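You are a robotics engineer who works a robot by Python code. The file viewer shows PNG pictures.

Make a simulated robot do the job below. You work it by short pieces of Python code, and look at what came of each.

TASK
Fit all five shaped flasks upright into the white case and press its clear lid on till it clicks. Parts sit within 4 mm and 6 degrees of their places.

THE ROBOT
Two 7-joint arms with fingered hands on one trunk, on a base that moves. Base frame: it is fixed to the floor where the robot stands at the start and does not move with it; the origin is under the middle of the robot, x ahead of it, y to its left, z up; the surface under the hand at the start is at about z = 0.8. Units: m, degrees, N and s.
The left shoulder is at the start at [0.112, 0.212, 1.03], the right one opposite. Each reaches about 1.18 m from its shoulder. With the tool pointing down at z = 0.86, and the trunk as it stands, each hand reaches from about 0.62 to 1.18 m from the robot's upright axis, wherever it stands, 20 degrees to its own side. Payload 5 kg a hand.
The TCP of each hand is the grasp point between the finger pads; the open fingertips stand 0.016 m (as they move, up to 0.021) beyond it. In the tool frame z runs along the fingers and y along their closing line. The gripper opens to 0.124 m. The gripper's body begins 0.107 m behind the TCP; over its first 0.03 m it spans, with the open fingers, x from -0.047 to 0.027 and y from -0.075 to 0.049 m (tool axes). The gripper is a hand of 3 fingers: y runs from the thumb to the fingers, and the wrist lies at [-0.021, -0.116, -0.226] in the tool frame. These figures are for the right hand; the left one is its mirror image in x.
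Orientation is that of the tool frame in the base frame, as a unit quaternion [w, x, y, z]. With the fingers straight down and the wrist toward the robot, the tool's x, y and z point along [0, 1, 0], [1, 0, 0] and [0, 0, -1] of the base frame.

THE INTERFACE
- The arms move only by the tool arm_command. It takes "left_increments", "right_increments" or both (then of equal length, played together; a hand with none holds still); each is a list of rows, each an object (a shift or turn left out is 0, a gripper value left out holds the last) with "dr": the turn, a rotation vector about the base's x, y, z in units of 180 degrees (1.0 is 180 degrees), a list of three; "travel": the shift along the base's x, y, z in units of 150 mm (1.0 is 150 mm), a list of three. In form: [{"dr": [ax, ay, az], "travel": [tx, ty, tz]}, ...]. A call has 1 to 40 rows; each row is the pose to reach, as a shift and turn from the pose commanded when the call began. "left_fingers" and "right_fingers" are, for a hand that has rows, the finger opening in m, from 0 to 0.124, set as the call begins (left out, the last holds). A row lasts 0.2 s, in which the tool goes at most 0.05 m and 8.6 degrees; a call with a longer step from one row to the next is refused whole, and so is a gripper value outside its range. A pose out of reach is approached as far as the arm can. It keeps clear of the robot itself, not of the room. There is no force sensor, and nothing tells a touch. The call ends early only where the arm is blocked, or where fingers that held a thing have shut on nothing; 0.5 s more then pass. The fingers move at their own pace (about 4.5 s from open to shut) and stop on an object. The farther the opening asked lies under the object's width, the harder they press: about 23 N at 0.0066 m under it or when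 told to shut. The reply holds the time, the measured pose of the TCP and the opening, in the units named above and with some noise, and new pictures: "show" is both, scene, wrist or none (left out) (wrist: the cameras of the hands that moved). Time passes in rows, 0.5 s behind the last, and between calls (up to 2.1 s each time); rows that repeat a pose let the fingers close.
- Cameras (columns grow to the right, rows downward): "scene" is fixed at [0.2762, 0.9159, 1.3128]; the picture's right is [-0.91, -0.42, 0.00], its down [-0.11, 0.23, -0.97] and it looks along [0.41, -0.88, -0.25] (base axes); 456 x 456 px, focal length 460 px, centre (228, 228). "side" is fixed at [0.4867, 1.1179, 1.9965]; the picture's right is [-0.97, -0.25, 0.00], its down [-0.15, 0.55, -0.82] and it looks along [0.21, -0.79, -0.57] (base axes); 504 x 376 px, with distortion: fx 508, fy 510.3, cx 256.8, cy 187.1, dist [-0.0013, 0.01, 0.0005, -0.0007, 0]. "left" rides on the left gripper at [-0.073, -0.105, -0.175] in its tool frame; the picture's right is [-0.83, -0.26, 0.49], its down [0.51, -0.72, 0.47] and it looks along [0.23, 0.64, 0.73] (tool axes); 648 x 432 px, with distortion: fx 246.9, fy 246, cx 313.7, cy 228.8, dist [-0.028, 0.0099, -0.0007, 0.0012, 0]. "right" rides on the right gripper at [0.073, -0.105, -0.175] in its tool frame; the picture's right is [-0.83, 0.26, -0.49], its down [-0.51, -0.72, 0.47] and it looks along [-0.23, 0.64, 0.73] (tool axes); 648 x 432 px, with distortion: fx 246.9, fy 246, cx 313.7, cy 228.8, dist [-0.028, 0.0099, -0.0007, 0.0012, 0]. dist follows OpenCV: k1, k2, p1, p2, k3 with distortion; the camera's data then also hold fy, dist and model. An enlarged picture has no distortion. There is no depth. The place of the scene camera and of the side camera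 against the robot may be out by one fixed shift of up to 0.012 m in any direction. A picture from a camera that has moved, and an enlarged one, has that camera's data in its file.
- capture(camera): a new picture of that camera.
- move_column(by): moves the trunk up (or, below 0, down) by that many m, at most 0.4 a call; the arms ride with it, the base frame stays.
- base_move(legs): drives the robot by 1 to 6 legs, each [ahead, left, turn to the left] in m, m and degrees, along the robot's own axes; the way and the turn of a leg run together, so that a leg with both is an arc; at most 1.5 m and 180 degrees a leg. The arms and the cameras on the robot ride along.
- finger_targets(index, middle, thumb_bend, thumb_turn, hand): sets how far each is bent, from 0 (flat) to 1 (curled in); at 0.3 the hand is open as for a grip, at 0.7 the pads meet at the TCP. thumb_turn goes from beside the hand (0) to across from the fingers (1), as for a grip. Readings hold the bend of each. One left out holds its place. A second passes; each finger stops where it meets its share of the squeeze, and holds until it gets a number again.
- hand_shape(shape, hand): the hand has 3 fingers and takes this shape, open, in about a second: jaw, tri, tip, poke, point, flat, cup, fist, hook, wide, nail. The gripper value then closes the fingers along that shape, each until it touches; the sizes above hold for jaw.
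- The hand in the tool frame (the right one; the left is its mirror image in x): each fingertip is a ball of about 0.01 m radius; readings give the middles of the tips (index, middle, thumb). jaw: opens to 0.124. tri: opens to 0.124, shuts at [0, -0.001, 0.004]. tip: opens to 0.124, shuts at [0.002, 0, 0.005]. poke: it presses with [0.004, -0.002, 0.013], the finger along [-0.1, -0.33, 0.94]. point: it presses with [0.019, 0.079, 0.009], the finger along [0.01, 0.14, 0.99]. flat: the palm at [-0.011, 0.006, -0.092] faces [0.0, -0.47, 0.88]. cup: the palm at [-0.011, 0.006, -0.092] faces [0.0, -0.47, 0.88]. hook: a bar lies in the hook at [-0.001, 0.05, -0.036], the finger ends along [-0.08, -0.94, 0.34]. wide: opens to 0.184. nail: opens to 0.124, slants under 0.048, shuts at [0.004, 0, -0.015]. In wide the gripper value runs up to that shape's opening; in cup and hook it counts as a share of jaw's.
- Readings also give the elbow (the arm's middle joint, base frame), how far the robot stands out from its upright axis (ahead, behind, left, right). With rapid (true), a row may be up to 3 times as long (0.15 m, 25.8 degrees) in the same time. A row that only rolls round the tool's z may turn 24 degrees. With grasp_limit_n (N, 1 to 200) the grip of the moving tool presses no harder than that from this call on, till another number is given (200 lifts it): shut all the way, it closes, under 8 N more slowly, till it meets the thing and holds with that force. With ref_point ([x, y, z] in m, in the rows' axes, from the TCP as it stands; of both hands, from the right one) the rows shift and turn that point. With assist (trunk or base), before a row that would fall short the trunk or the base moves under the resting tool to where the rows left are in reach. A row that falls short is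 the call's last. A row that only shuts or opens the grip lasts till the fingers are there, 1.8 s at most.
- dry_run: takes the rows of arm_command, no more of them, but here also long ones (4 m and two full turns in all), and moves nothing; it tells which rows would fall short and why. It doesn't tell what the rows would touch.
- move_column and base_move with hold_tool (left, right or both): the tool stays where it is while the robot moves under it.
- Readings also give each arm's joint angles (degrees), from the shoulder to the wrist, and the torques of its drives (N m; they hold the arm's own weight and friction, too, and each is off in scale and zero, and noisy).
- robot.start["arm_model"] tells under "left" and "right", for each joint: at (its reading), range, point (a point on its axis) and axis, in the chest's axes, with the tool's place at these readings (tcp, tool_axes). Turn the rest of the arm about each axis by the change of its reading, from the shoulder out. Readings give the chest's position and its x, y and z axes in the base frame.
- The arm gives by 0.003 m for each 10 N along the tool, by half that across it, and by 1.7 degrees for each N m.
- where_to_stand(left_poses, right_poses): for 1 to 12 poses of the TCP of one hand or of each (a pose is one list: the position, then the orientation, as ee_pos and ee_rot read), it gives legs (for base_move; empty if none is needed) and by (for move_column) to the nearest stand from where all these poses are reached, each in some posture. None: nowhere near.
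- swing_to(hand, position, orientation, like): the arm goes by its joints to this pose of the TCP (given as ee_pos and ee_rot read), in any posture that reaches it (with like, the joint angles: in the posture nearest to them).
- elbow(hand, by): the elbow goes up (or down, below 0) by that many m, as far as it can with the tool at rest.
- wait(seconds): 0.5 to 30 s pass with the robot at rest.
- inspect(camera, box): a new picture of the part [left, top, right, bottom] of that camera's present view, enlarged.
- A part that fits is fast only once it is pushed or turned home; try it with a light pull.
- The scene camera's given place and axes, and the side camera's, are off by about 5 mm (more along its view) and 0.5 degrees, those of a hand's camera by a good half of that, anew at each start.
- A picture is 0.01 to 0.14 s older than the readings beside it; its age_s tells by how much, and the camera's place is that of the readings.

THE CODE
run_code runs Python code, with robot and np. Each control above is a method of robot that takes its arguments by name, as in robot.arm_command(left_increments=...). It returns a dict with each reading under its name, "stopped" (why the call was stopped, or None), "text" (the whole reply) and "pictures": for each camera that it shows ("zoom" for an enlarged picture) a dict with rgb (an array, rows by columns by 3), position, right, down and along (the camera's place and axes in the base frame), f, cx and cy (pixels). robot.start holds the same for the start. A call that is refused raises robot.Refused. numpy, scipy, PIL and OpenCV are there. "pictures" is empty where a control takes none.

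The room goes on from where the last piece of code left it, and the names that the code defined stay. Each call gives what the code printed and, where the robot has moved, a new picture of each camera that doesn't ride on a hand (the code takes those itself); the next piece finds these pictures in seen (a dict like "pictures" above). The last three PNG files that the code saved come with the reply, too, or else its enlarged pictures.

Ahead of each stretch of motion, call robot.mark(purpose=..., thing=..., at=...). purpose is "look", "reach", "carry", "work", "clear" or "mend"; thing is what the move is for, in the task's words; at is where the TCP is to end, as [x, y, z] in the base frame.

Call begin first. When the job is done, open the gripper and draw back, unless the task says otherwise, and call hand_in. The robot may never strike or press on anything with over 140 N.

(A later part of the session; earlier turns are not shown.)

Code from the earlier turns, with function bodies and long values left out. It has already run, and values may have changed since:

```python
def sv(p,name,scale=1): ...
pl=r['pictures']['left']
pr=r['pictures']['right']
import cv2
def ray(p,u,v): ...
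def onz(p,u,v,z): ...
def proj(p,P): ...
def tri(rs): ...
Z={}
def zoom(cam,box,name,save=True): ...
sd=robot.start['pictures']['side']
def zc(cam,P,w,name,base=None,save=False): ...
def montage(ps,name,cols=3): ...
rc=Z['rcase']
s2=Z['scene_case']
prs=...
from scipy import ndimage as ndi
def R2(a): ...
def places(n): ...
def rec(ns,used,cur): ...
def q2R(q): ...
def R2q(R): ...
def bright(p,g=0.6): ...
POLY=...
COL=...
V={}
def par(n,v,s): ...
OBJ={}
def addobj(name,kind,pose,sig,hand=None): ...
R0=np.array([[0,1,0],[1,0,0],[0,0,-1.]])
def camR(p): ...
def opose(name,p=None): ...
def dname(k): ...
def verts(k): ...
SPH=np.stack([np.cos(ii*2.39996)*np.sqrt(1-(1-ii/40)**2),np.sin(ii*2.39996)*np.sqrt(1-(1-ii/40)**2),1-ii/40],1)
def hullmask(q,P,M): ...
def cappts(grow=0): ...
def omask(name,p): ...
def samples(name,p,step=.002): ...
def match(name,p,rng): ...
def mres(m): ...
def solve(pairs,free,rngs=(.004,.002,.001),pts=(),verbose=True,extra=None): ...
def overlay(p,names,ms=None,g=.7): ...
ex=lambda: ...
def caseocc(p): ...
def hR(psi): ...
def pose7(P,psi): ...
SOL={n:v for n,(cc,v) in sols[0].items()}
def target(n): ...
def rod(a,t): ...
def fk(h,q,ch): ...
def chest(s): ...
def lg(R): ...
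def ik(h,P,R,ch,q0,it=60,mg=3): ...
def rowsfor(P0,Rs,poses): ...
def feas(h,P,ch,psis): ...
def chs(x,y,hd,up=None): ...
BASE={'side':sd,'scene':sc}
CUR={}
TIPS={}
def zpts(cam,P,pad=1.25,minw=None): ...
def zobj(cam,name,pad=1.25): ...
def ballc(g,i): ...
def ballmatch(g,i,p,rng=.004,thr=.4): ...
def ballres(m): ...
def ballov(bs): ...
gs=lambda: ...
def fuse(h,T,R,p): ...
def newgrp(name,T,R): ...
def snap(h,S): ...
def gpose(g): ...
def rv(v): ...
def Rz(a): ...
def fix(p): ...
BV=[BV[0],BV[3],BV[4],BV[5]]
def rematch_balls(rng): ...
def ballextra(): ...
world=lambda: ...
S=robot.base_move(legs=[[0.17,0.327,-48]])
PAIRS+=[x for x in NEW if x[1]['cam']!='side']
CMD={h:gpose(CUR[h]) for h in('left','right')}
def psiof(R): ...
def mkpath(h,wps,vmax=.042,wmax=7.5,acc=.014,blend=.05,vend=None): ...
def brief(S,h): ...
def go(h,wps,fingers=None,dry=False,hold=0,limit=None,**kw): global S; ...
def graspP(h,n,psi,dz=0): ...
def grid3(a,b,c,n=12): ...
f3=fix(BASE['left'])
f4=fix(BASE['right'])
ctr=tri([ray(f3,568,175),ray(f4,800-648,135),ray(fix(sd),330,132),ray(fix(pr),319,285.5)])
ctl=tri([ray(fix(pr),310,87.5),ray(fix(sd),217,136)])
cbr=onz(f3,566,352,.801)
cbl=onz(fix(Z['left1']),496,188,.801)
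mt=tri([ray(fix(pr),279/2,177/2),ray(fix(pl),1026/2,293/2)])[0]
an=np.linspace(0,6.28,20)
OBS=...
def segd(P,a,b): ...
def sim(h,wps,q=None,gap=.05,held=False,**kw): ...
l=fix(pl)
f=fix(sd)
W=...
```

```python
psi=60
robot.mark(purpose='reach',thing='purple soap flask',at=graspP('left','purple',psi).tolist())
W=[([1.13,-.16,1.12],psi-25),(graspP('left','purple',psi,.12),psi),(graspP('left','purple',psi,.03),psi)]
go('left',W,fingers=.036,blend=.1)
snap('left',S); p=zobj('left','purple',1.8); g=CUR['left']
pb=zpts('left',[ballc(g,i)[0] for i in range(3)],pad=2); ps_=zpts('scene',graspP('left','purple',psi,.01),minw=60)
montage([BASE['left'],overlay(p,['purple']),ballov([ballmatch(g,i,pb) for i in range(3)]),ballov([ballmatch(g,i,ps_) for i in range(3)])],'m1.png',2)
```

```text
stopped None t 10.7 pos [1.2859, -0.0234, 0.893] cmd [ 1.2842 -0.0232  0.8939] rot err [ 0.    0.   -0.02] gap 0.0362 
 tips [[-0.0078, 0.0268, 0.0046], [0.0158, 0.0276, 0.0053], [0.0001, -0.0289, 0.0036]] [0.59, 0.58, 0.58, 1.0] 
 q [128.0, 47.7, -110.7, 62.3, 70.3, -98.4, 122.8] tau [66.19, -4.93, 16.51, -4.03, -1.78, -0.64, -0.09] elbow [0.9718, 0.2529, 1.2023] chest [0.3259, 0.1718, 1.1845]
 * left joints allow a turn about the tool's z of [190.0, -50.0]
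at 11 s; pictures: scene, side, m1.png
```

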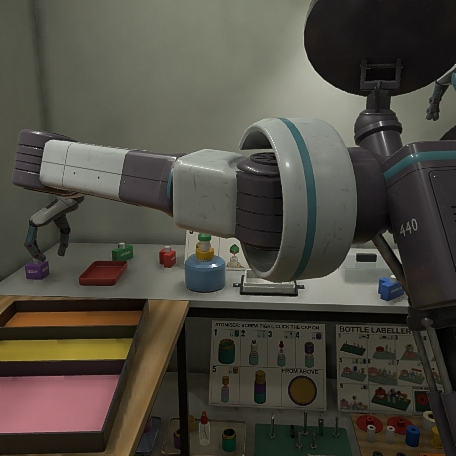

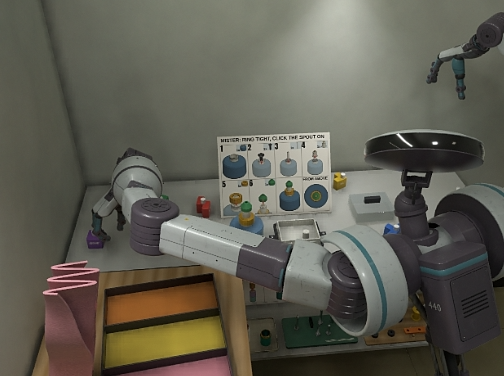

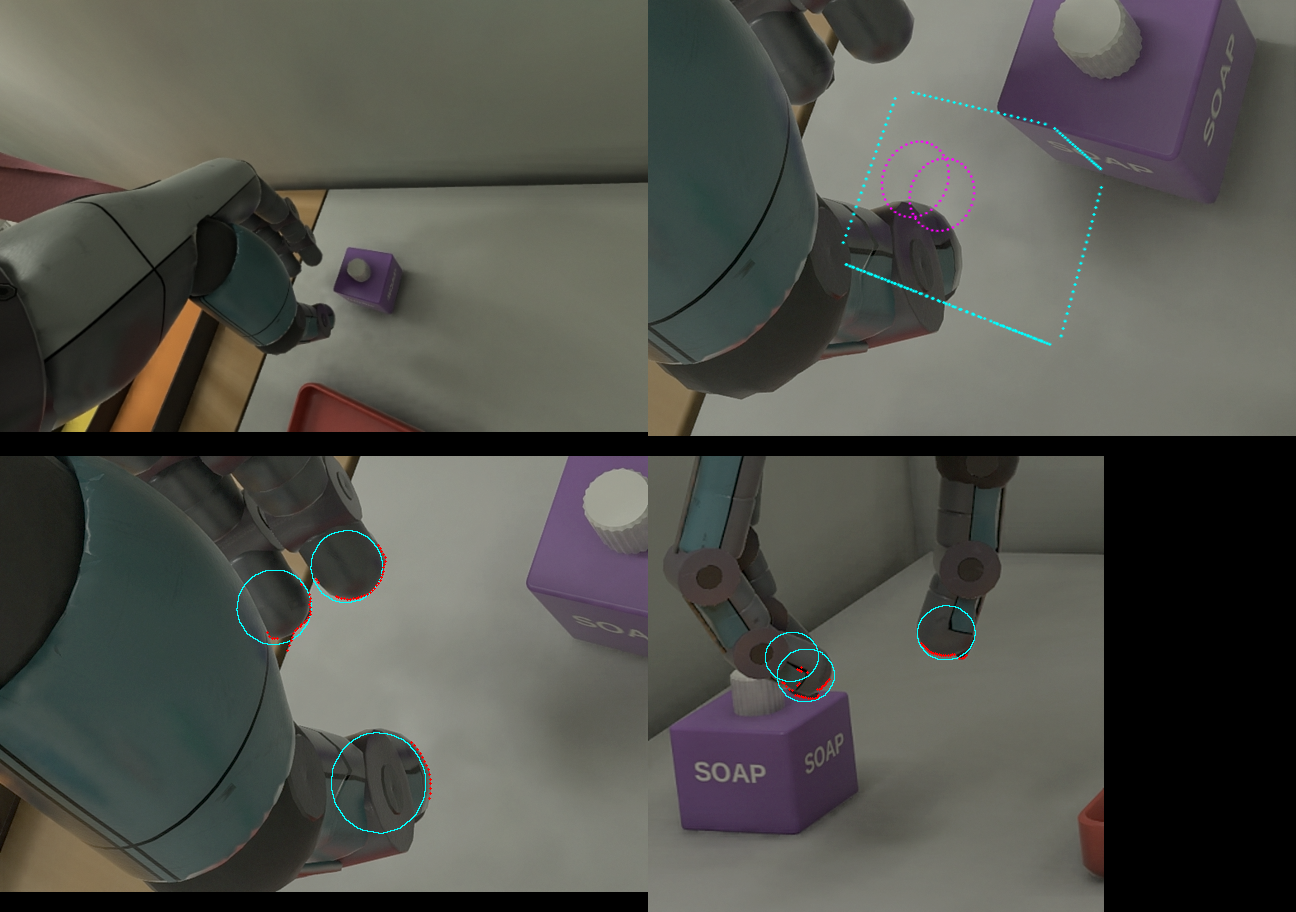

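```python
X,e=tri([ray(fix(pb),616,497-456),ray(fix(ps_),756-648,675-456)]); print(X,e)
def reobj(new,kind,xy,yaw,z=0,zs=1e-5): addobj(new,kind,[*xy,z,yaw,0,0],[.05,.05,zs,20,1e-3,1e-3])
reobj('purple2','purple',X[:2],21)
N2=[('purple2',zobj(c,'purple2',1.4)) for c in('left','scene','side')]
solve(N2,['o_purple2'],rngs=(.005,.003,.0015))
N3=[(n,zobj(c,n)) for n in('green','red') for c in('scene','side')]+[('yellow',zobj('side','yellow'))]
BV.append((g,[0,1],pb)); BV.append((g,[1,2],ps_))
PAIRS+=N2; rematch_balls(.0015)
ms=solve(PAIRS,world()+['o_purple2'],rngs=(.002,.001),extra=ballextra)
print(gpose(g)[0],V['g_'+g])
montage([overlay(p,[n],ms) for n,p in N2+N3],'m1.png')
```

```text
[ 1.3637 -0.0407  0.861 ] [0.0019467729305972848, 0.0019467729305969077]
purple2/left5 n24 0.17mm | purple2/scene n37 0.25mm | purple2/side n33 2.06mm
o_purple2 [ 1.3692 -0.0386  0.     18.07    0.      0.    ] +- [0.0001 0.0003 0.     0.5079 0.001  0.001 ]
purple/side n88 0.10mm | purple/scene n89 0.10mm | purple/left0 n82 0.09mm | purple/right0 n84 0.12mm | green/side n139 0.12mm | green/scene n82 0.21mm | green/left0 n105 0.08mm | green/right0 n116 0.24mm | red/side n128 0.18mm | red/scene n90 0.12mm | red/left0 n126 0.08mm | yellow/side n105 0.12mm | yellow/scene n91 0.12mm | yellow/right0 n78 0.19mm | blue/side n106 0.10mm | blue/scene n83 0.09mm | frame/right0 n114 0.14mm | frame/scene n152 0.15mm | frame/left0 n40 0.04mm | frame/left0 n56 0.04mm | purple/left1 n82 0.11mm | green/left1 n109 0.02mm | red/left1 n143 0.11mm | purple/right2 n86 0.11mm | frame/right2 n116 0.10mm | frame/left1 n70 0.02mm | purple/left3 n90 0.10mm | yellow/left3 n23 0.07mm | yellow/right4 n112 0.22mm | blue/right4 n94 0.20mm | frame/left3 n112 0.10mm | purple2/left5 n23 0.07mm | purple2/scene n37 0.11mm | purple2/side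 n26 0.13mm
cam_left [ 0.0012 -0.0028  0.0045 -0.0916  0.0966 -0.3073] +- [0.0003 0.0003 0.0005 0.065  0.0597 0.0571]
cam_right [ 0.0022 -0.0004  0.005   0.0795  0.0233 -0.0462] +- [0.0004 0.0004 0.0005 0.0633 0.0679 0.0621]
cam_side [-0.0036 -0.0061  0.0048 -0.5551  0.148   0.047 ] +- [0.0021 0.0013 0.0013 0.0381 0.0642 0.0318]
cam_scene [-0.0022 -0.0012  0.0004 -0.3657  0.0394  0.2033] +- [0.0015 0.0008 0.001  0.0245 0.061  0.0149]
dims [0.0261 0.001  0.0019 0.0445] +- [0.0001 0.0001 0.0002 0.0001]
zt [0.8009] +- [0.0005]
fdims [0.0821 0.069  0.0022 0.0045] +- [0.0001 0.0001 0.0003 0.0006]
o_frame [ 0.6969 -0.2636  0.     20.418  -0.     -0.    ] +- [0.0004 0.0004 0.     0.0648 0.001  0.001 ]
rball [0.0092 0.0097 0.01  ] +- [0.0002 0.0002 0.0003]
o_purple [ 1.2814 -0.0215  0.     19.466   0.      0.    ] +- [0.0006 0.0006 0.     0.1375 0.001  0.001 ]
o_green [  1.2287  -0.28    -0.     -98.512    0.       0.    ] +- [0.0006 0.0005 0.     0.1215 0.001  0.001 ]
o_red [  1.0698  -0.3117   0.     -79.7597  -0.       0.    ] +- [0.0005 0.0004 0.     0.0985 0.001  0.001 ]
o_yellow [  0.582   -0.6114   0.     -41.6379   0.       0.    ] +- [0.0005 0.0005 0.     0.1642 0.001  0.001 ]
o_blue [   0.3628   -0.3345   -0.     -118.298    -0.       -0.    ] +- [0.0005 0.0006 0.     0.1167 0.001  0.001 ]
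o_purple2 [ 1.3694 -0.0377 -0.     17.2154  0.      0.    ] +- [0.0006 0.0008 0.     0.3932 0.001  0.001 ]
[ 1.2856 -0.0241  0.8943] [ 0.0003 -0.0002  0.0008 -0.0067 -0.0212  0.0183]
at 11 s; pictures: m1.png
```

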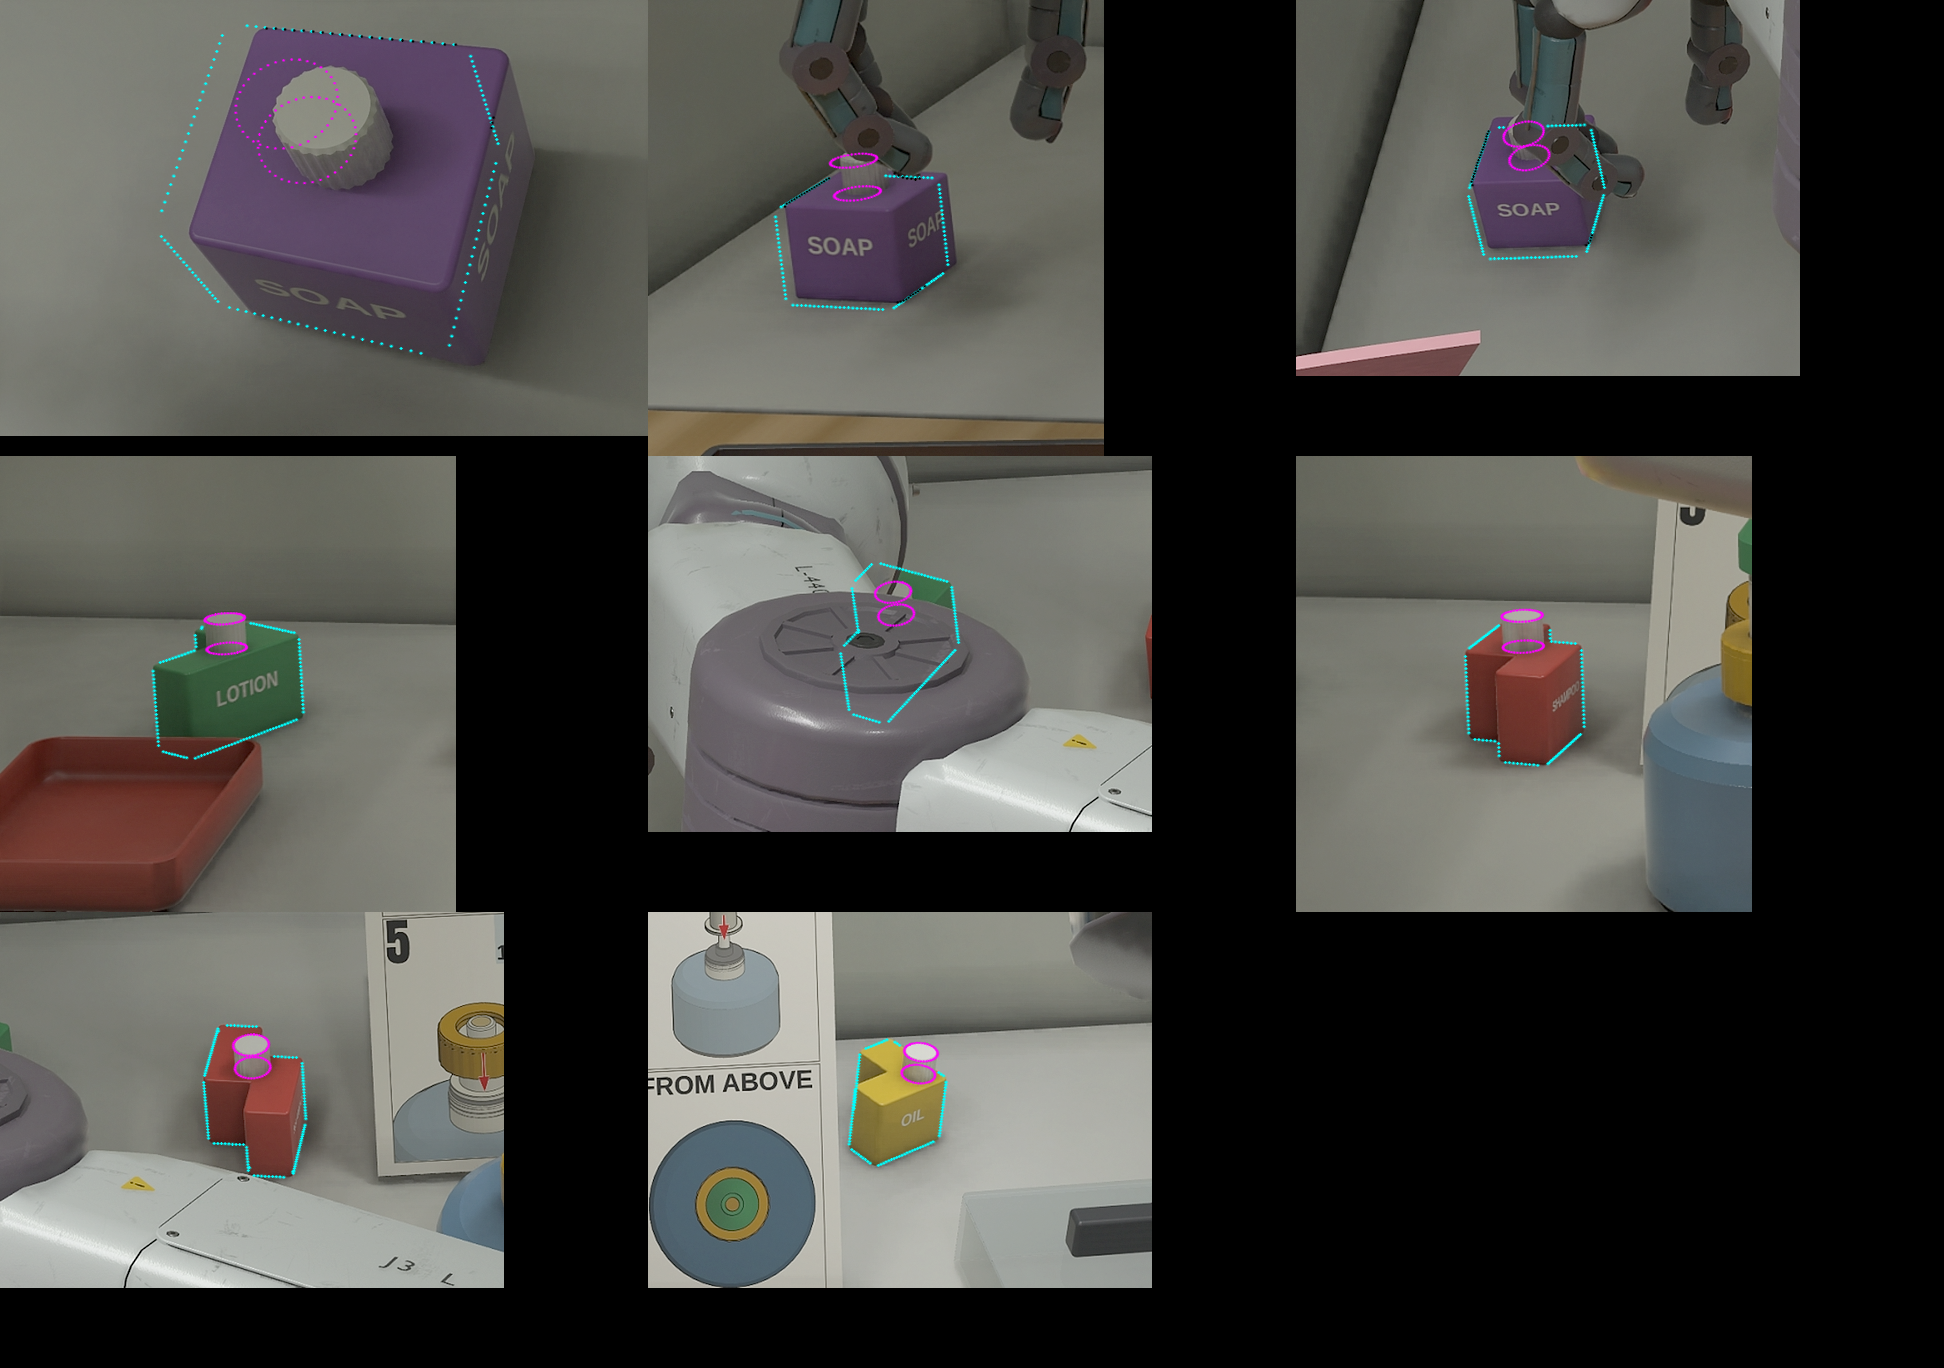

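```python
HUE=dict(purple=138,green=68,red=2,yellow=23,blue=110); SAT=dict(purple=35,green=65,red=70,yellow=80,blue=40)
def match(name,p,rng):
    k=OBJ[name]['kind']; As,uv,nr=samples(name,p)
    if len(uv)==0: return None
    t,_=opose(name,p); mpp=float((t-p['position'])@np.array(p['along']))/p['f']
    key='F'+k
    if key not in p:
        im=np.array(p['rgb'],float); p[key]=ndi.gaussian_filter(im@np.array(COL[k]),1.0)
    if 'hsv2' not in p: p['hsv2']=cv2.cvtColor(cv2.GaussianBlur(np.array(p['rgb']).astype(np.uint8),(0,0),1),cv2.COLOR_RGB2HSV)
    F=p[key]; Rg=max(3,rng/mpp); s=np.arange(-Rg,Rg+.01,.25)
    def at(P): return ndi.map_coordinates(F,[P[...,1],P[...,0]],order=1,mode='nearest')
    P=uv[:,None]+s[None,:,None]*nr[:,None]; g=at(P-nr[:,None])-at(P+nr[:,None]); H,W=F.shape
    if k in POLY:
        def isc(P):
            P=np.round(P).astype(int).clip([0,0],[W-1,H-1]); h=p['hsv2'][P[...,1],P[...,0]].astype(float)
            return (np.abs((h[...,0]-HUE[k]+90)%180-90)<(14 if k in('purple','blue') else 9))&(h[...,1]>SAT[k])
        g=g*(isc(P-4*nr[:,None])&~isc(P+6*nr[:,None]))
    j=g.argmax(1); gm=g.max(1); m=uv+s[j][:,None]*nr; ok=(j>0)&(j<len(s)-1)&(gm>3.5)
    i=np.arange(len(j)); ok&=(g[i,np.maximum(j-1,0)]>0)&(g[i,np.minimum(j+1,len(s)-1)]>0)
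    if k not in POLY: ok&=(at(m-4*nr)>-75)&(gm>6)
    if 'occ' in p:
        o=np.round(m).astype(int).clip([0,0],[W-1,H-1]); ok&=p['occ'][o[:,1],o[:,0]]==0
    if ok.sum()<4: return None
    return dict(name=name,p=p,A=As[ok],m=m[ok],n=nr[ok],mpp=mpp)
X=onz(fix(N2[0][1]),323,108,.861); reobj('purple2','purple',X[:2],19.5)
solve(N2,['o_purple2'],rngs=(.004,.002))
ms=solve(PAIRS,world()+['o_purple2'],rngs=(.0015,.001),extra=ballextra)
print(gpose(g)[0],V['g_'+g])
montage([overlay(p,[n],ms) for n,p in N2],'m1.png')
for psi in(60,45,30,15):
    W=[(graspP('left','purple2',psi,.03),psi),(graspP('left','purple2',psi,.0),psi)]
    print(psi); q=sim('left',W); go('left',W,dry=True)
```

```text
purple2/left5 n69 0.15mm | purple2/scene n110 0.18mm | purple2/side n84 0.29mm
o_purple2 [ 1.3714 -0.0446  0.     17.3095  0.      0.    ] +- [0.0001 0.0001 0.     0.1953 0.001  0.001 ]
purple/side n107 0.10mm | purple/scene n115 0.09mm | purple/left0 n110 0.08mm | purple/right0 n82 0.14mm | green/side n136 0.10mm | green/scene n80 0.21mm | green/left0 n101 0.09mm | green/right0 n104 0.23mm | red/side n125 0.10mm | red/scene n85 0.12mm | red/left0 n119 0.08mm | yellow/side n102 0.12mm | yellow/scene n85 0.20mm | yellow/right0 n78 0.13mm | blue/side n127 0.10mm | blue/scene n82 0.09mm | frame/right0 n114 0.11mm | frame/scene n152 0.15mm | frame/left0 n40 0.02mm | frame/left0 n56 0.03mm | purple/left1 n112 0.09mm | green/left1 n104 0.06mm | red/left1 n138 0.09mm | purple/right2 n83 0.08mm | frame/right2 n116 0.10mm | frame/left1 n68 0.05mm | purple/left3 n85 0.09mm | yellow/left3 n50 0.08mm | yellow/right4 n117 0.17mm | blue/right4 n146 0.23mm | frame/left3 n112 0.09mm | purple2/left5 n66 0.08mm | purple2/scene n108 0.13mm | purple2/side n82 0.13mm
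cam_left [ 0.0014 -0.0028  0.0042 -0.1175  0.069  -0.3211] +- [0.0003 0.0003 0.0005 0.0622 0.0584 0.0565]
cam_right [ 0.0022 -0.0003  0.005   0.0952  0.0031 -0.0455] +- [0.0004 0.0003 0.0006 0.0608 0.0668 0.0603]
cam_side [-0.0039 -0.0064  0.0046 -0.5641  0.1552  0.0291] +- [0.002  0.0013 0.0013 0.0369 0.0612 0.0286]
cam_scene [-0.0016 -0.001   0.0001 -0.3568  0.0163  0.1929] +- [0.0014 0.0007 0.001  0.0247 0.0551 0.0137]
dims [0.026  0.0009 0.0024 0.0449] +- [0.0001 0.0001 0.0002 0.0001]
zt [0.8009] +- [0.0005]
fdims [0.0821 0.0688 0.0022 0.0044] +- [0.0001 0.0001 0.0003 0.0006]
o_frame [ 0.6968 -0.2636  0.     20.4409 -0.     -0.    ] +- [0.0004 0.0004 0.     0.06   0.001  0.001 ]
rball [0.0092 0.0098 0.0101] +- [0.0002 0.0002 0.0003]
o_purple [ 1.2812 -0.0211  0.     19.5223  0.      0.    ] +- [0.0005 0.0005 0.     0.1288 0.001  0.001 ]
o_green [  1.2286  -0.2796  -0.     -98.4763   0.       0.    ] +- [0.0005 0.0005 0.     0.1234 0.001  0.001 ]
o_red [  1.0697  -0.3114   0.     -79.7066  -0.       0.    ] +- [0.0004 0.0004 0.     0.0966 0.001  0.001 ]
o_yellow [  0.582   -0.6113   0.     -41.5578   0.       0.    ] +- [0.0005 0.0005 0.     0.1436 0.001  0.001 ]
o_blue [   0.3627   -0.3345   -0.     -118.3991   -0.       -0.    ] +- [0.0005 0.0006 0.     0.1009 0.001  0.001 ]
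o_purple2 [ 1.3715 -0.0448  0.     17.2049  0.      0.    ] +- [0.0006 0.0006 0.     0.215  0.001  0.001 ]
[ 1.2857 -0.0243  0.8943] [ 0.0003 -0.0003  0.0007 -0.0036 -0.0145  0.0173]
60
sim: bad 0 min elbow z 1.152 end elbow [0.9443 0.1242 1.1516] q [ 120.   32. -110.   25.   72.  -89.  104.] {'card': (0.28, 'fore'), 'mister': (0.252, 'fore'), 'cloth': (0.103, 'fore')}
5 rows: every row is in reach
left fingertips at the last pose, as now bent (base frame): [[1.396, -0.027, 0.858], [1.376, -0.014, 0.858], [1.361, -0.071, 0.859]]
45
sim: bad 0 min elbow z 1.172 end elbow [0.9651 0.1903 1.172 ] q [ 123.   40. -111.   42.   68.  -83.  100.] {'card': (0.28, 'fore'), 'mister': (0.284, 'fore'), 'cloth': (0.098, 'fore')}
5 rows: every row is in reach
left fingertips at the last pose, as now bent (base frame): [[1.4, -0.034, 0.858], [1.384, -0.016, 0.858], [1.355, -0.067, 0.859]]
30
sim: bad 0 min elbow z 1.182 end elbow [0.9732 0.2363 1.1816] q [ 125.   46. -111.   52.   66.  -75.   92.] {'card': (0.279, 'fore'), 'mister': (0.281, 'fore'), 'cloth': (0.093, 'fore')}
7 rows: every row is in reach
left fingertips at the last pose, as now bent (base frame): [[1.402, -0.041, 0.858], [1.391, -0.02, 0.858], [1.349, -0.062, 0.859]]
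15
sim: bad 0 min elbow z 1.186 end elbow [0.9764 0.2738 1.1857] q [ 126.   50. -111.   58.   64.  -67.   82.] {'card': (0.278, 'fore'), 'mister': (0.28, 'fore'), 'cloth': (0.07, 'fore')}
9 rows: every row is in reach
left fingertips at the last pose, as now bent (base frame): [[1.402, -0.049, 0.858], [1.397, -0.025, 0.858], [1.346, -0.055, 0.859]]
at 11 s; pictures: scene, side, m1.png
```

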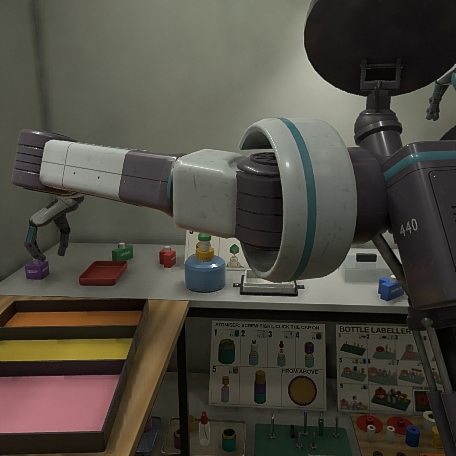

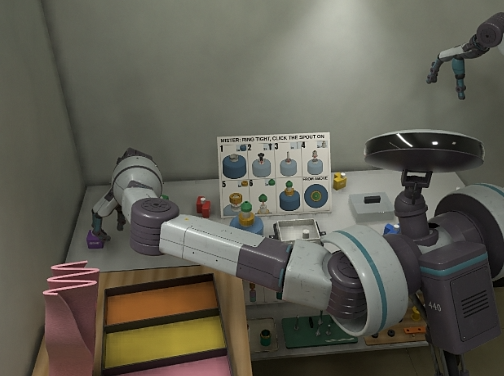

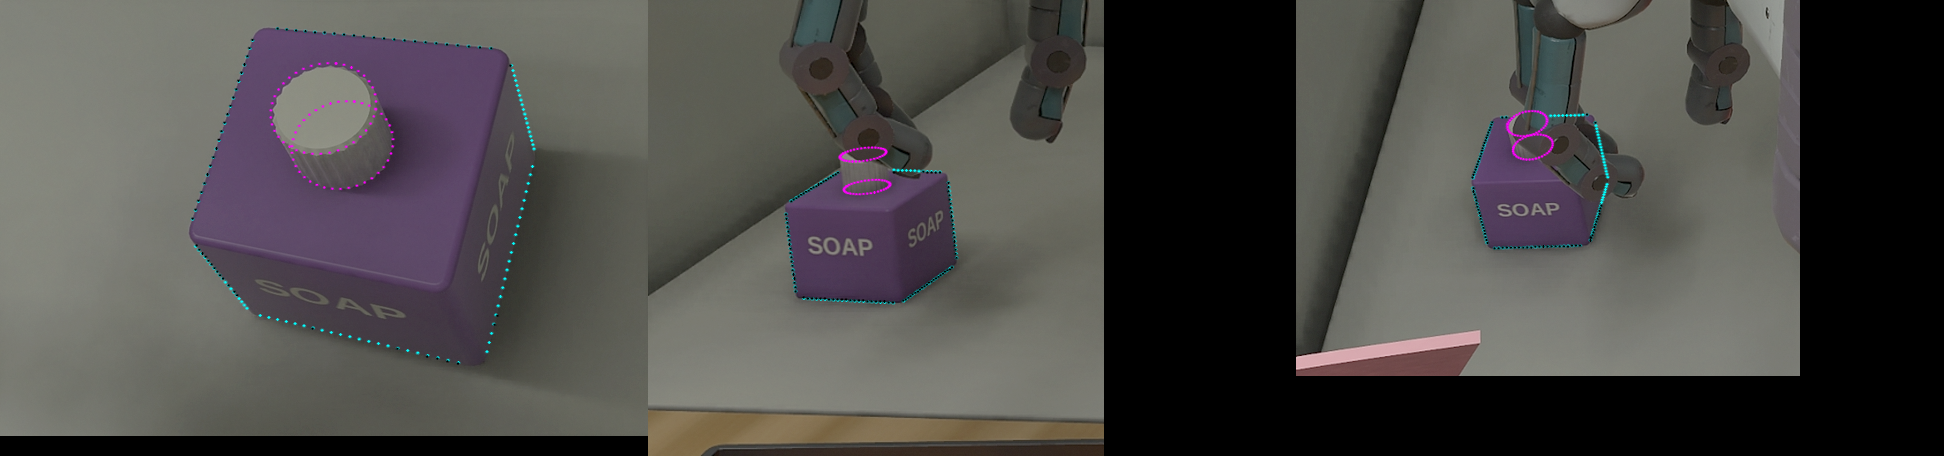

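```python
XO=dict(left=.0035,right=-.0038)
def graspP(h,n,psi,dz=0):
    return np.r_[V['o_'+n][:2],V['zt'][0]+.045+.016+dz]-hR(psi)@[XO[h],.002,0]
def rebase(h): CMD[h]=(gpose(CUR[h])[0],CMD[h][1])
rebase('left'); psi=50
robot.mark(purpose='reach',thing='purple soap flask',at=graspP('left','purple2',psi).tolist())
go('left',[(graspP('left','purple2',psi,.032),psi),(graspP('left','purple2',psi,.0),psi)],blend=.012,acc=.01)
def handocc(p,h=None,grow=.004):
    h=h or p['cam']; g=CUR[h]; T,R=gpose(g); sx=1 if h=='right' else -1; M=np.zeros(p['rgb'].shape[:2],np.uint8); t=TIPS[g]; q=fix(p)
    caps=[(t[0],t[0]+[0,.022,-.02],.0095,.013),(t[1],t[1]+[0,.022,-.02],.01,.013),(t[0]+[0,.022,-.02],t[0]+[0,.035,-.05],.013,.014),(t[1]+[0,.022,-.02],t[1]+[0,.04,-.05],.013,.014),(t[2],t[2]+[0,-.012,-.022],.011,.015),(t[2]+[0,-.012,-.022],[.005*sx,-.045,-.06],.015,.017),([.005*sx,-.045,-.06],[.012*sx,-.035,-.1],.017,.02)]
    for a,b,r1,r2 in caps: hullmask(q,np.r_[a+(r1+grow)*SPH,b+(r2+grow)*SPH]@R.T+T,M)
    return M
def checkgrasp(h,n,fixed=('scene',)):
    snap(h,S); g=CUR[h]; p=zobj(h,n,1.5); p['occ']=handocc(p,grow=.002)
    ms=solve([(n,p)],['g_'+g],rngs=(.003,.0015,.001),verbose=2)
    T,R=gpose(g); t,_=opose(n); print('TCP',T,'cap base in tool',R.T@(t+[0,0,.045]-T))
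    ims=[overlay(p,[n],ms)]
    for c in fixed:
        q=zobj(c,n,1.3); ims.append(overlay(q,[n]))
    montage(ims,'m1.png'); return p
p=checkgrasp('left','purple2',('scene','side'))
```

```text
stopped None t 12.8 pos [1.3741, -0.0462, 0.8611] cmd [ 1.3729 -0.0486  0.8619] rot err [ 0.19  0.18 -0.35] gap 0.0363 
 tips [[-0.0078, 0.0268, 0.0046], [0.0158, 0.0276, 0.0053], [0.0001, -0.0289, 0.0036]] [0.59, 0.58, 0.58, 1.0] 
 q [121.7, 38.0, -109.6, 37.1, 69.0, -84.8, 101.9] tau [70.97, -0.92, 9.98, -5.49, -1.85, 0.06, -0.04] elbow [0.9593, 0.174, 1.1635] chest [0.3258, 0.1716, 1.1844]
 * left joints allow a turn about the tool's z of [130.0, -10.0]
purple2/left6 n53 0.07mm
g_left6 [-0.0003  0.0012  0.0002  0.0274 -0.0058 -0.0043] +- [0.0001 0.0003 0.0006 0.079  0.0783 0.078 ]
TCP [ 1.3731 -0.0458  0.8616] cap base in tool [ 0.0019 -0.0003  0.0158]
at 13 s; pictures: scene, side, m1.png
```

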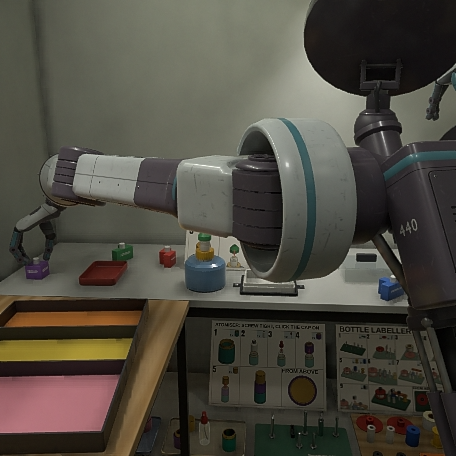

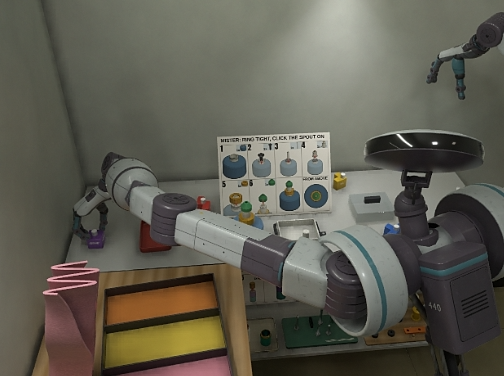

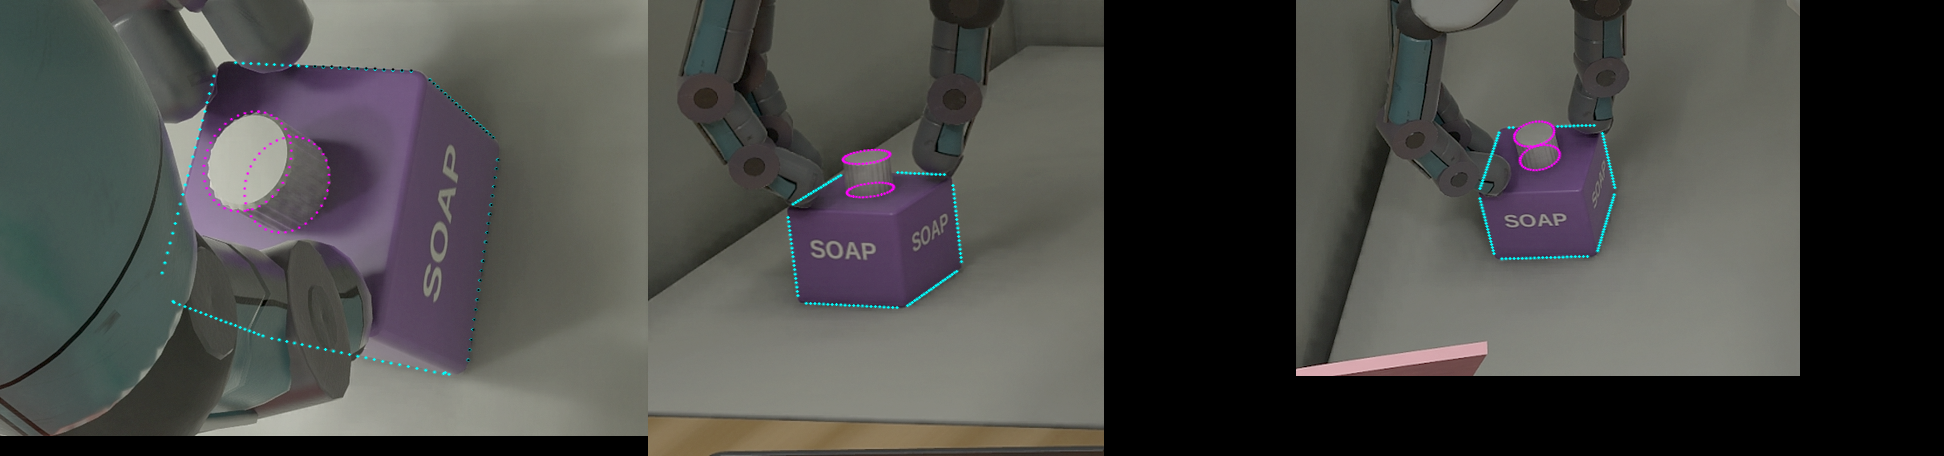

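```python
go('left',[(CMD['left'][0]+[0,-.0015,0],CMD['left'][1])],fingers=0.0,limit=12,hold=4)
def inhand(h,n,name,extra_cams=()):
    snap(h,S); g=CUR[h]; T,Rt=gpose(g); H=Rt@R0.T; t,R=opose(n); k=OBJ[n]['kind']
    x=H.T@(t-T); yaw=np.degrees(np.arctan2(*(H.T@R)[[1,0],0])); addobj(name,k,[*x,yaw,0,0],[.003,.003,.003,10,3,3],hand=h)
    return fithand(h,name,extra_cams,rngs=(.004,.003,.0015,.001),dosnap=False)
def fithand(h,name,extra_cams=(),rngs=(.003,.0015,.001),dosnap=True):
    if dosnap: snap(h,S)
    g=CUR[h]; p=zobj(h,name,1.3); p['occ']=handocc(p,grow=.002); prs_=[(name,p)]
    for c in extra_cams:
        t,R=opose(name,p); q=zpts(c,t+[0,0,.03],minw=64 if c in('scene','side') else 110)
        if q: q['hg']=g; prs_.append((name,q))
    ms=solve(prs_,['o_'+name]+(['g_'+g] if extra_cams else []),rngs=rngs,verbose=2)
    montage([overlay(q,[name],ms) for _,q in prs_],'m1.png'); return prs_
def opose(name,p=None):
    v=V['o_'+name]; R=rv(np.array([v[4],v[5],0]))@Rz(v[3])
    if OBJ[name]['hand']:
        T,Rt=gpose(p.get('hg') or p['grp']); H=Rt@R0.T
        return T+H@(v[:3]+[0,0,.056]-R@[0,0,.056]),H@R
    return v[:3]+[0,0,V['zt'][0]],R
pp=inhand('left','purple2','purpleH',('scene','side'))
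```

```text
stopped None t 14.2 pos [1.3732, -0.0492, 0.8618] cmd [ 1.3729 -0.0501  0.8619] rot err [ 0.04  0.11 -0.35] gap 0.009 
 tips [[-0.0075, 0.0145, 0.0049], [0.0158, 0.0144, 0.0053], [0.0007, -0.017, 0.0039]] [0.67, 0.67, 0.66, 1.0] 
 q [121.7, 37.8, -109.5, 36.9, 69.0, -84.8, 101.9] tau [71.15, -0.02, 9.89, -5.26, -1.62, -0.08, -0.28] elbow [0.9569, 0.1671, 1.1652] chest [0.3256, 0.1715, 1.1844]
 * left joints allow a turn about the tool's z of [130.0, -10.0]
purpleH/left7 n48 0.09mm | purpleH/scene n89 0.11mm | purpleH/side n84 0.11mm
o_purpleH [  0.0002   0.0039  -0.0619 -32.7029  -0.0053   0.143 ] +- [0.0004 0.0003 0.0006 0.2351 0.3581 0.2612]
g_left7 [ 0.0002  0.0017  0.0006  0.0365 -0.0056 -0.0068] +- [0.0002 0.0004 0.0006 0.0792 0.079  0.0788]
at 14 s; pictures: scene, side, m1.png
```

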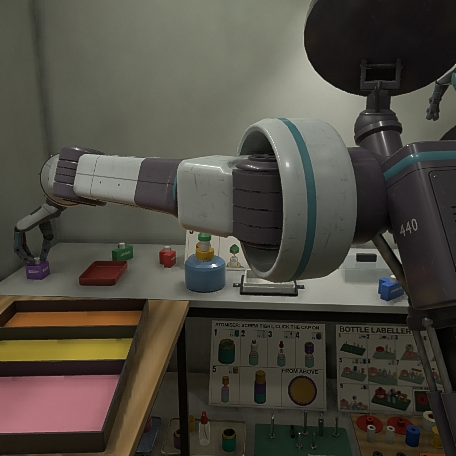

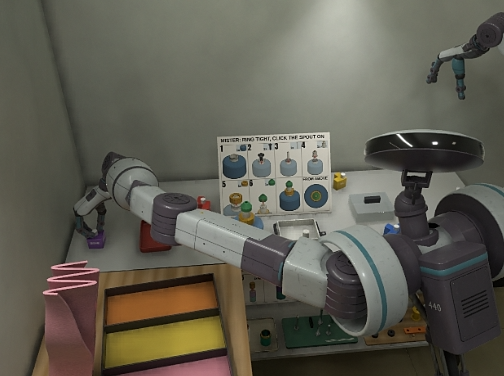

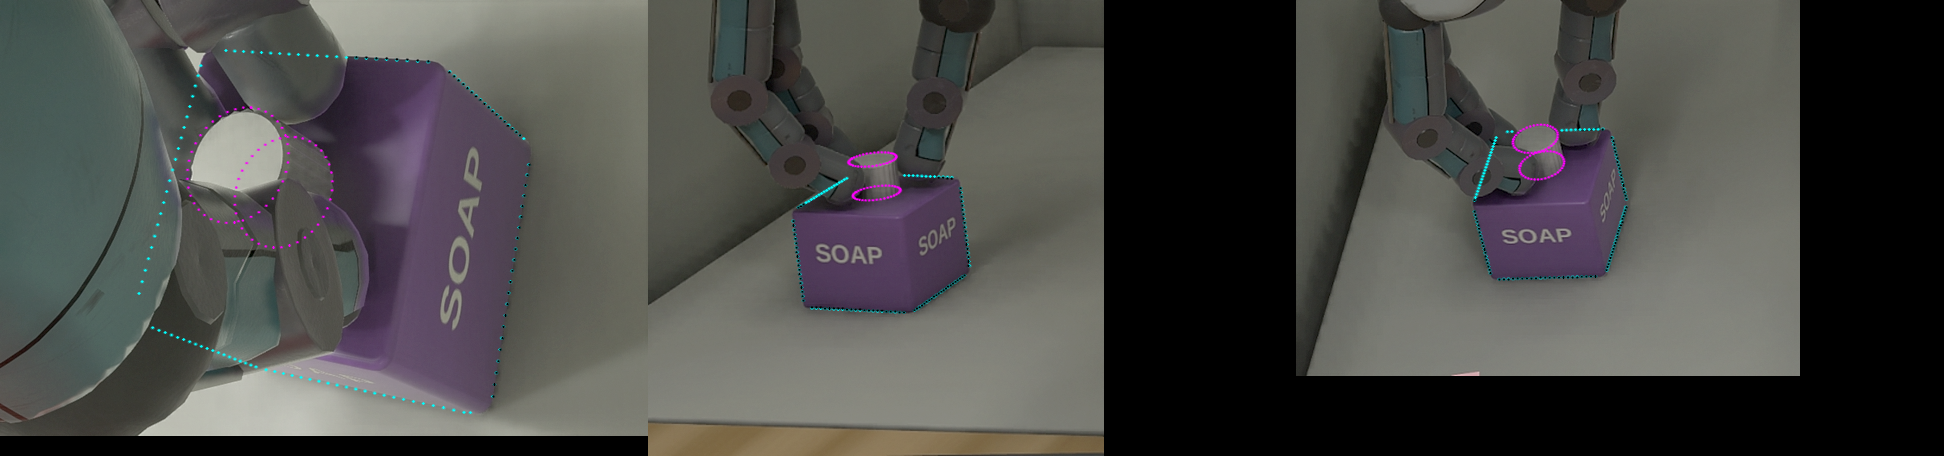

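```python
def rect(p,z,res=.00025,ext=(.095,.08),pose=None):
    f=V['o_frame'] if pose is None else pose; u=np.arange(-ext[0],ext[0],res); w=np.arange(ext[1],-ext[1],-res); U,Wv=np.meshgrid(u,w)
    P=np.stack([U.ravel(),Wv.ravel()],1)@R2(f[3]).T+f[:2]; uv=proj(fix(p),np.c_[P,np.full(len(P),V['zt'][0]+z)]).reshape(*U.shape,2).astype(np.float32)
    return cv2.remap(np.array(p['rgb']).astype(np.uint8),uv[...,0],uv[...,1],cv2.INTER_CUBIC)
def drawrect(im,a,b,col,res=.00025,ext=(.095,.08)):
    for s in(-1,1):
        for t in np.arange(-a,a,.004): cv2.circle(im,(int(round((t+ext[0])/res)),int(round((ext[1]-s*b)/res))),1,col,-1)
        for t in np.arange(-b,b,.004): cv2.circle(im,(int(round((s*a+ext[0])/res)),int(round((ext[1]-t)/res))),1,col,-1)
    return im
pside=zobj('side','frame'); Z['side_case']=pside
FV=[Z['rcase'],[p for n,p in PAIRS if n=='frame' and p['grp']=='right2'][0],Z['lcase1'],Z['lcase3'],Z['left_case'],pside]
for k,(a,b) in prs.items():
    X,e=tri([ray(fix(rc),*a),ray(fix(s2),*b)]); print(k,R2(-V['o_frame'][3])@(X[:2]-V['o_frame'][:2]),X[2]-V['zt'][0])
montage([drawrect(drawrect(rect(p,.029),.0662,.0532,(255,0,0)),.0692,.0562,(0,0,255)) for p in FV],'m1.png',2)
```

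```text
c_fl [0.0674 0.0531] 0.028809052808646873
c_bl [ 0.0686 -0.057 ] 0.02958357096565789
c_br [-0.07   -0.0576] 0.030292182294295977
c_fr [-0.0672  0.0531] 0.030333948400618538
peg [-0.0259  0.0119] 0.030670914253189907
s1 [ 0.0936 -0.0009] 0.0038945296856522926
s2 [-0.093  -0.0003] 0.004486345441795048
at 14 s; pictures: m1.png
```

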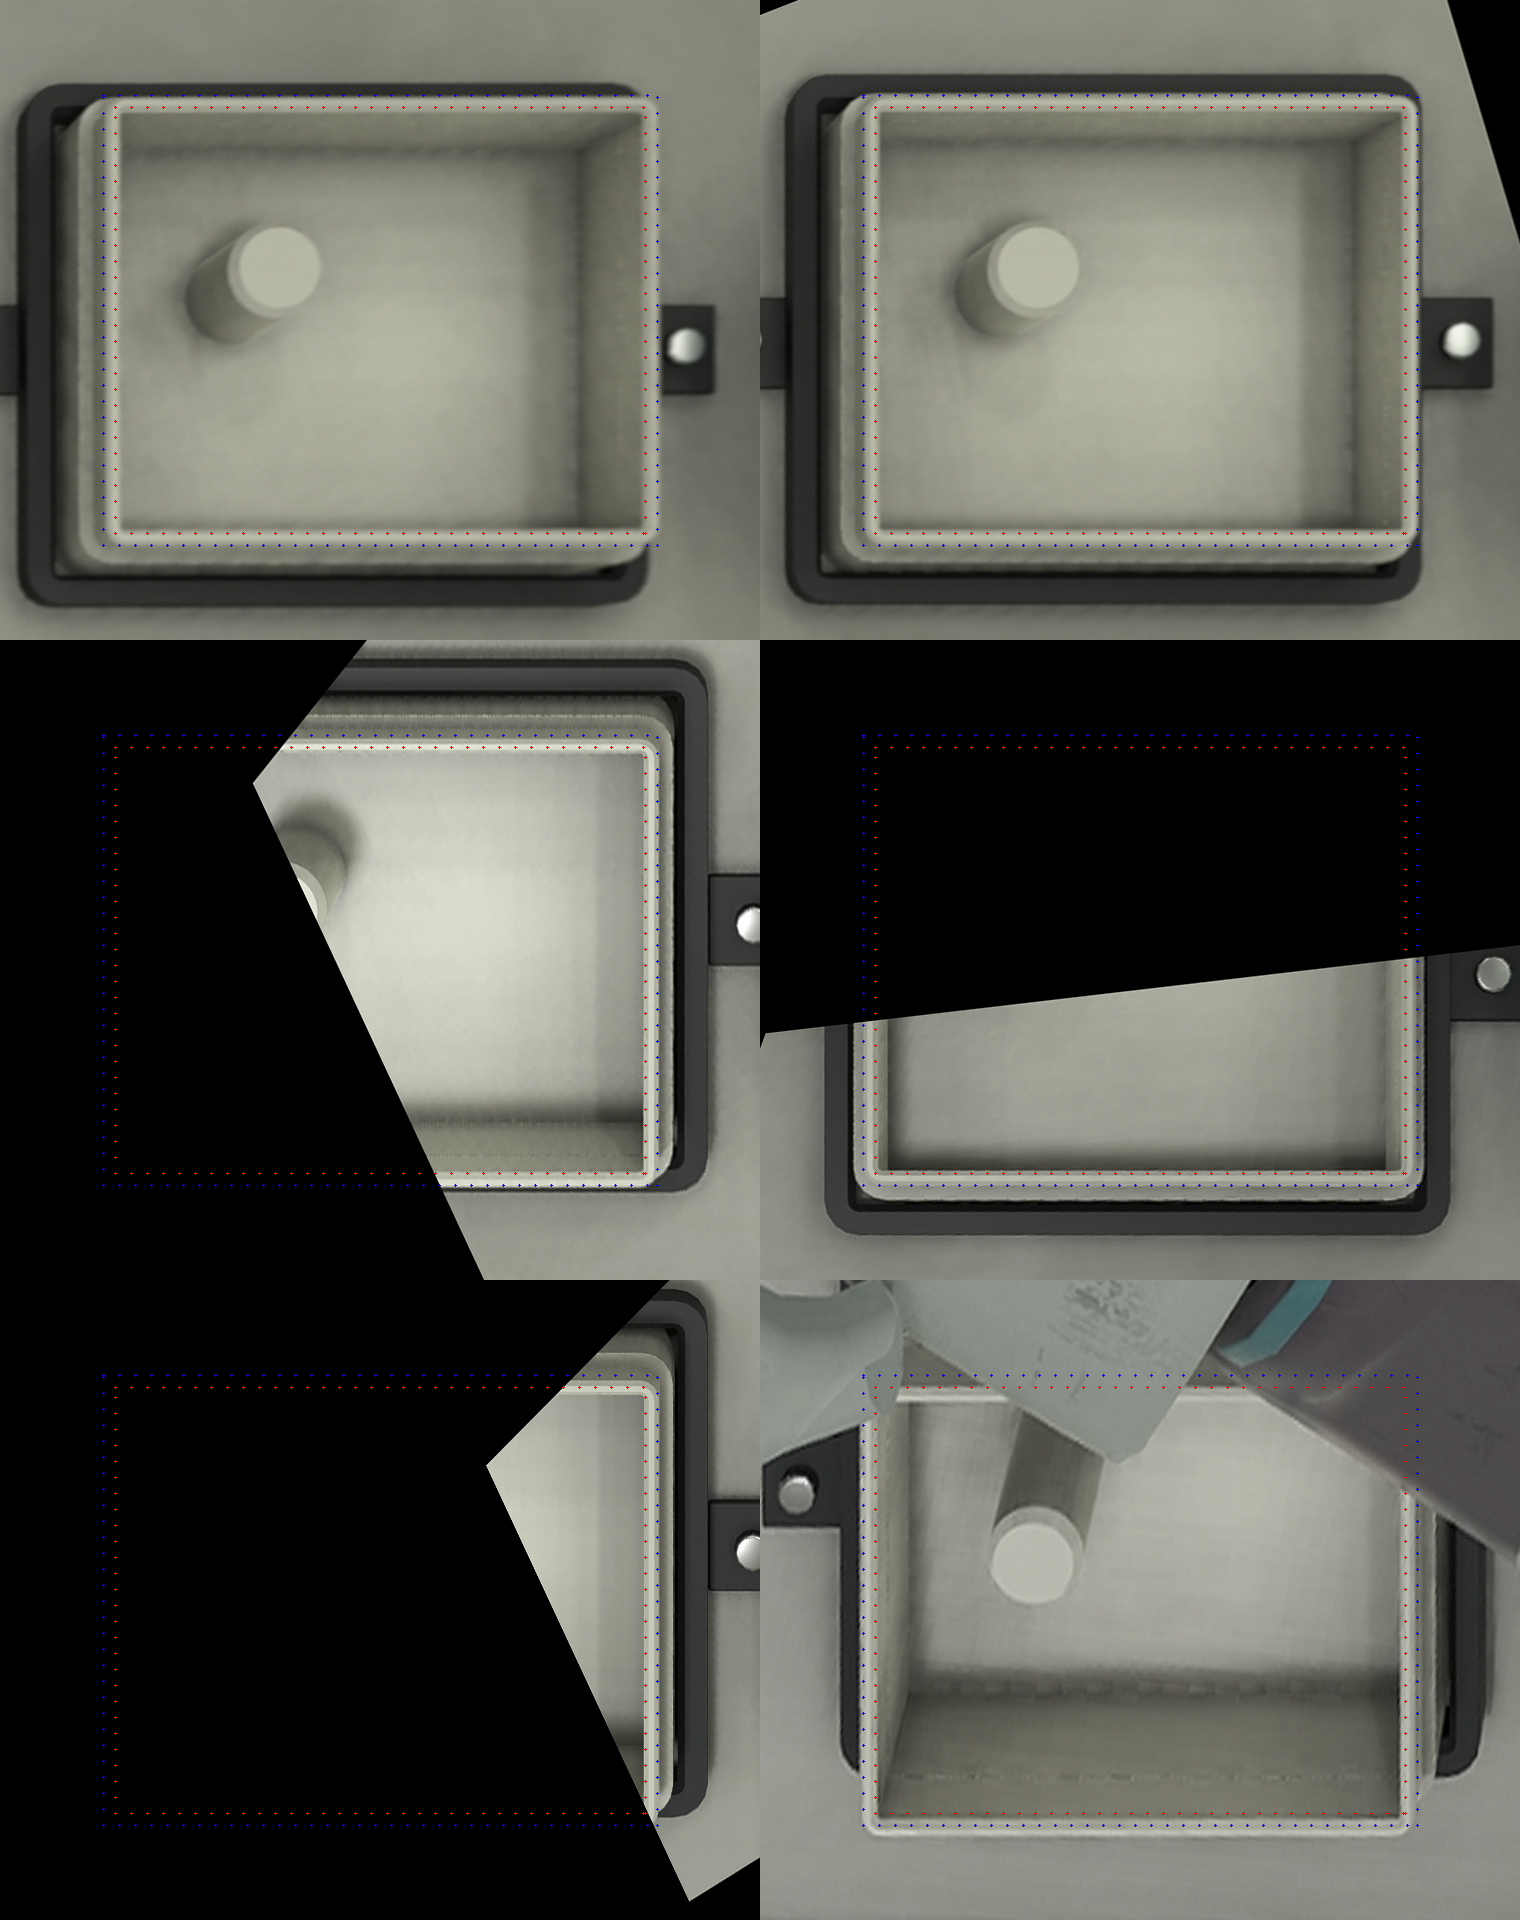

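```python
def placePose(h,name,kind,zb,off=(0,0),near=None):
    # tool pose that sets the held flask level, its bottom zb over the table
    f=V['o_frame']; xy=f[:2]+R2(f[3])@(SOL[kind][1]*.026+off); v=V['o_'+name]; Ro=rv(np.array([v[4],v[5],0]))@Rz(v[3]); to=v[:3]+[0,0,.056]-Ro@[0,0,.056]
    sym=dict(purple=90,red=180).get(kind,360); yaw=f[3]+SOL[kind][0]; near=psiof(CMD[h][1]) if near is None else near
    yaw+=sym*np.round((near+v[3]-yaw)/sym); H=Rz(yaw)@Ro.T
    return np.r_[xy,V['zt'][0]+zb]-H@to,H@R0
CMD['left']=(CMD['left'][0]+[0,.001,0],CMD['left'][1])
P,R=placePose('left','purpleH','purple',.04,(.002,.002),near=-37); P0=CMD['left'][0]; print(P,psiof(R))
W=[(P0+[0,0,.08],50),([1.13,-.14,1.09],10),([.78,-.26,1.1],-30),(P+[0,0,.11],R),(P,R)]
sim('left',W,held=True,gap=.01,blend=.07); go('left',W,dry=True,blend=.07)
```

```text
[ 0.668  -0.3019  0.9027] -36.856167694560604
sim: bad 0 min elbow z 1.172 end elbow [0.9092 0.0636 1.2512] q [ 133.   24. -108.  120.   57.  -87.  113.] {'card': (0.073, 'held'), 'mister': (0.046, 'held'), 'cloth': (0.054, 'fore')}
26 rows: every row is in reach
left fingertips at the last pose, as now bent (base frame): [[0.674, -0.317, 0.896], [0.689, -0.298, 0.896], [0.654, -0.291, 0.897]]
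at 14 s; pictures: scene, side
```

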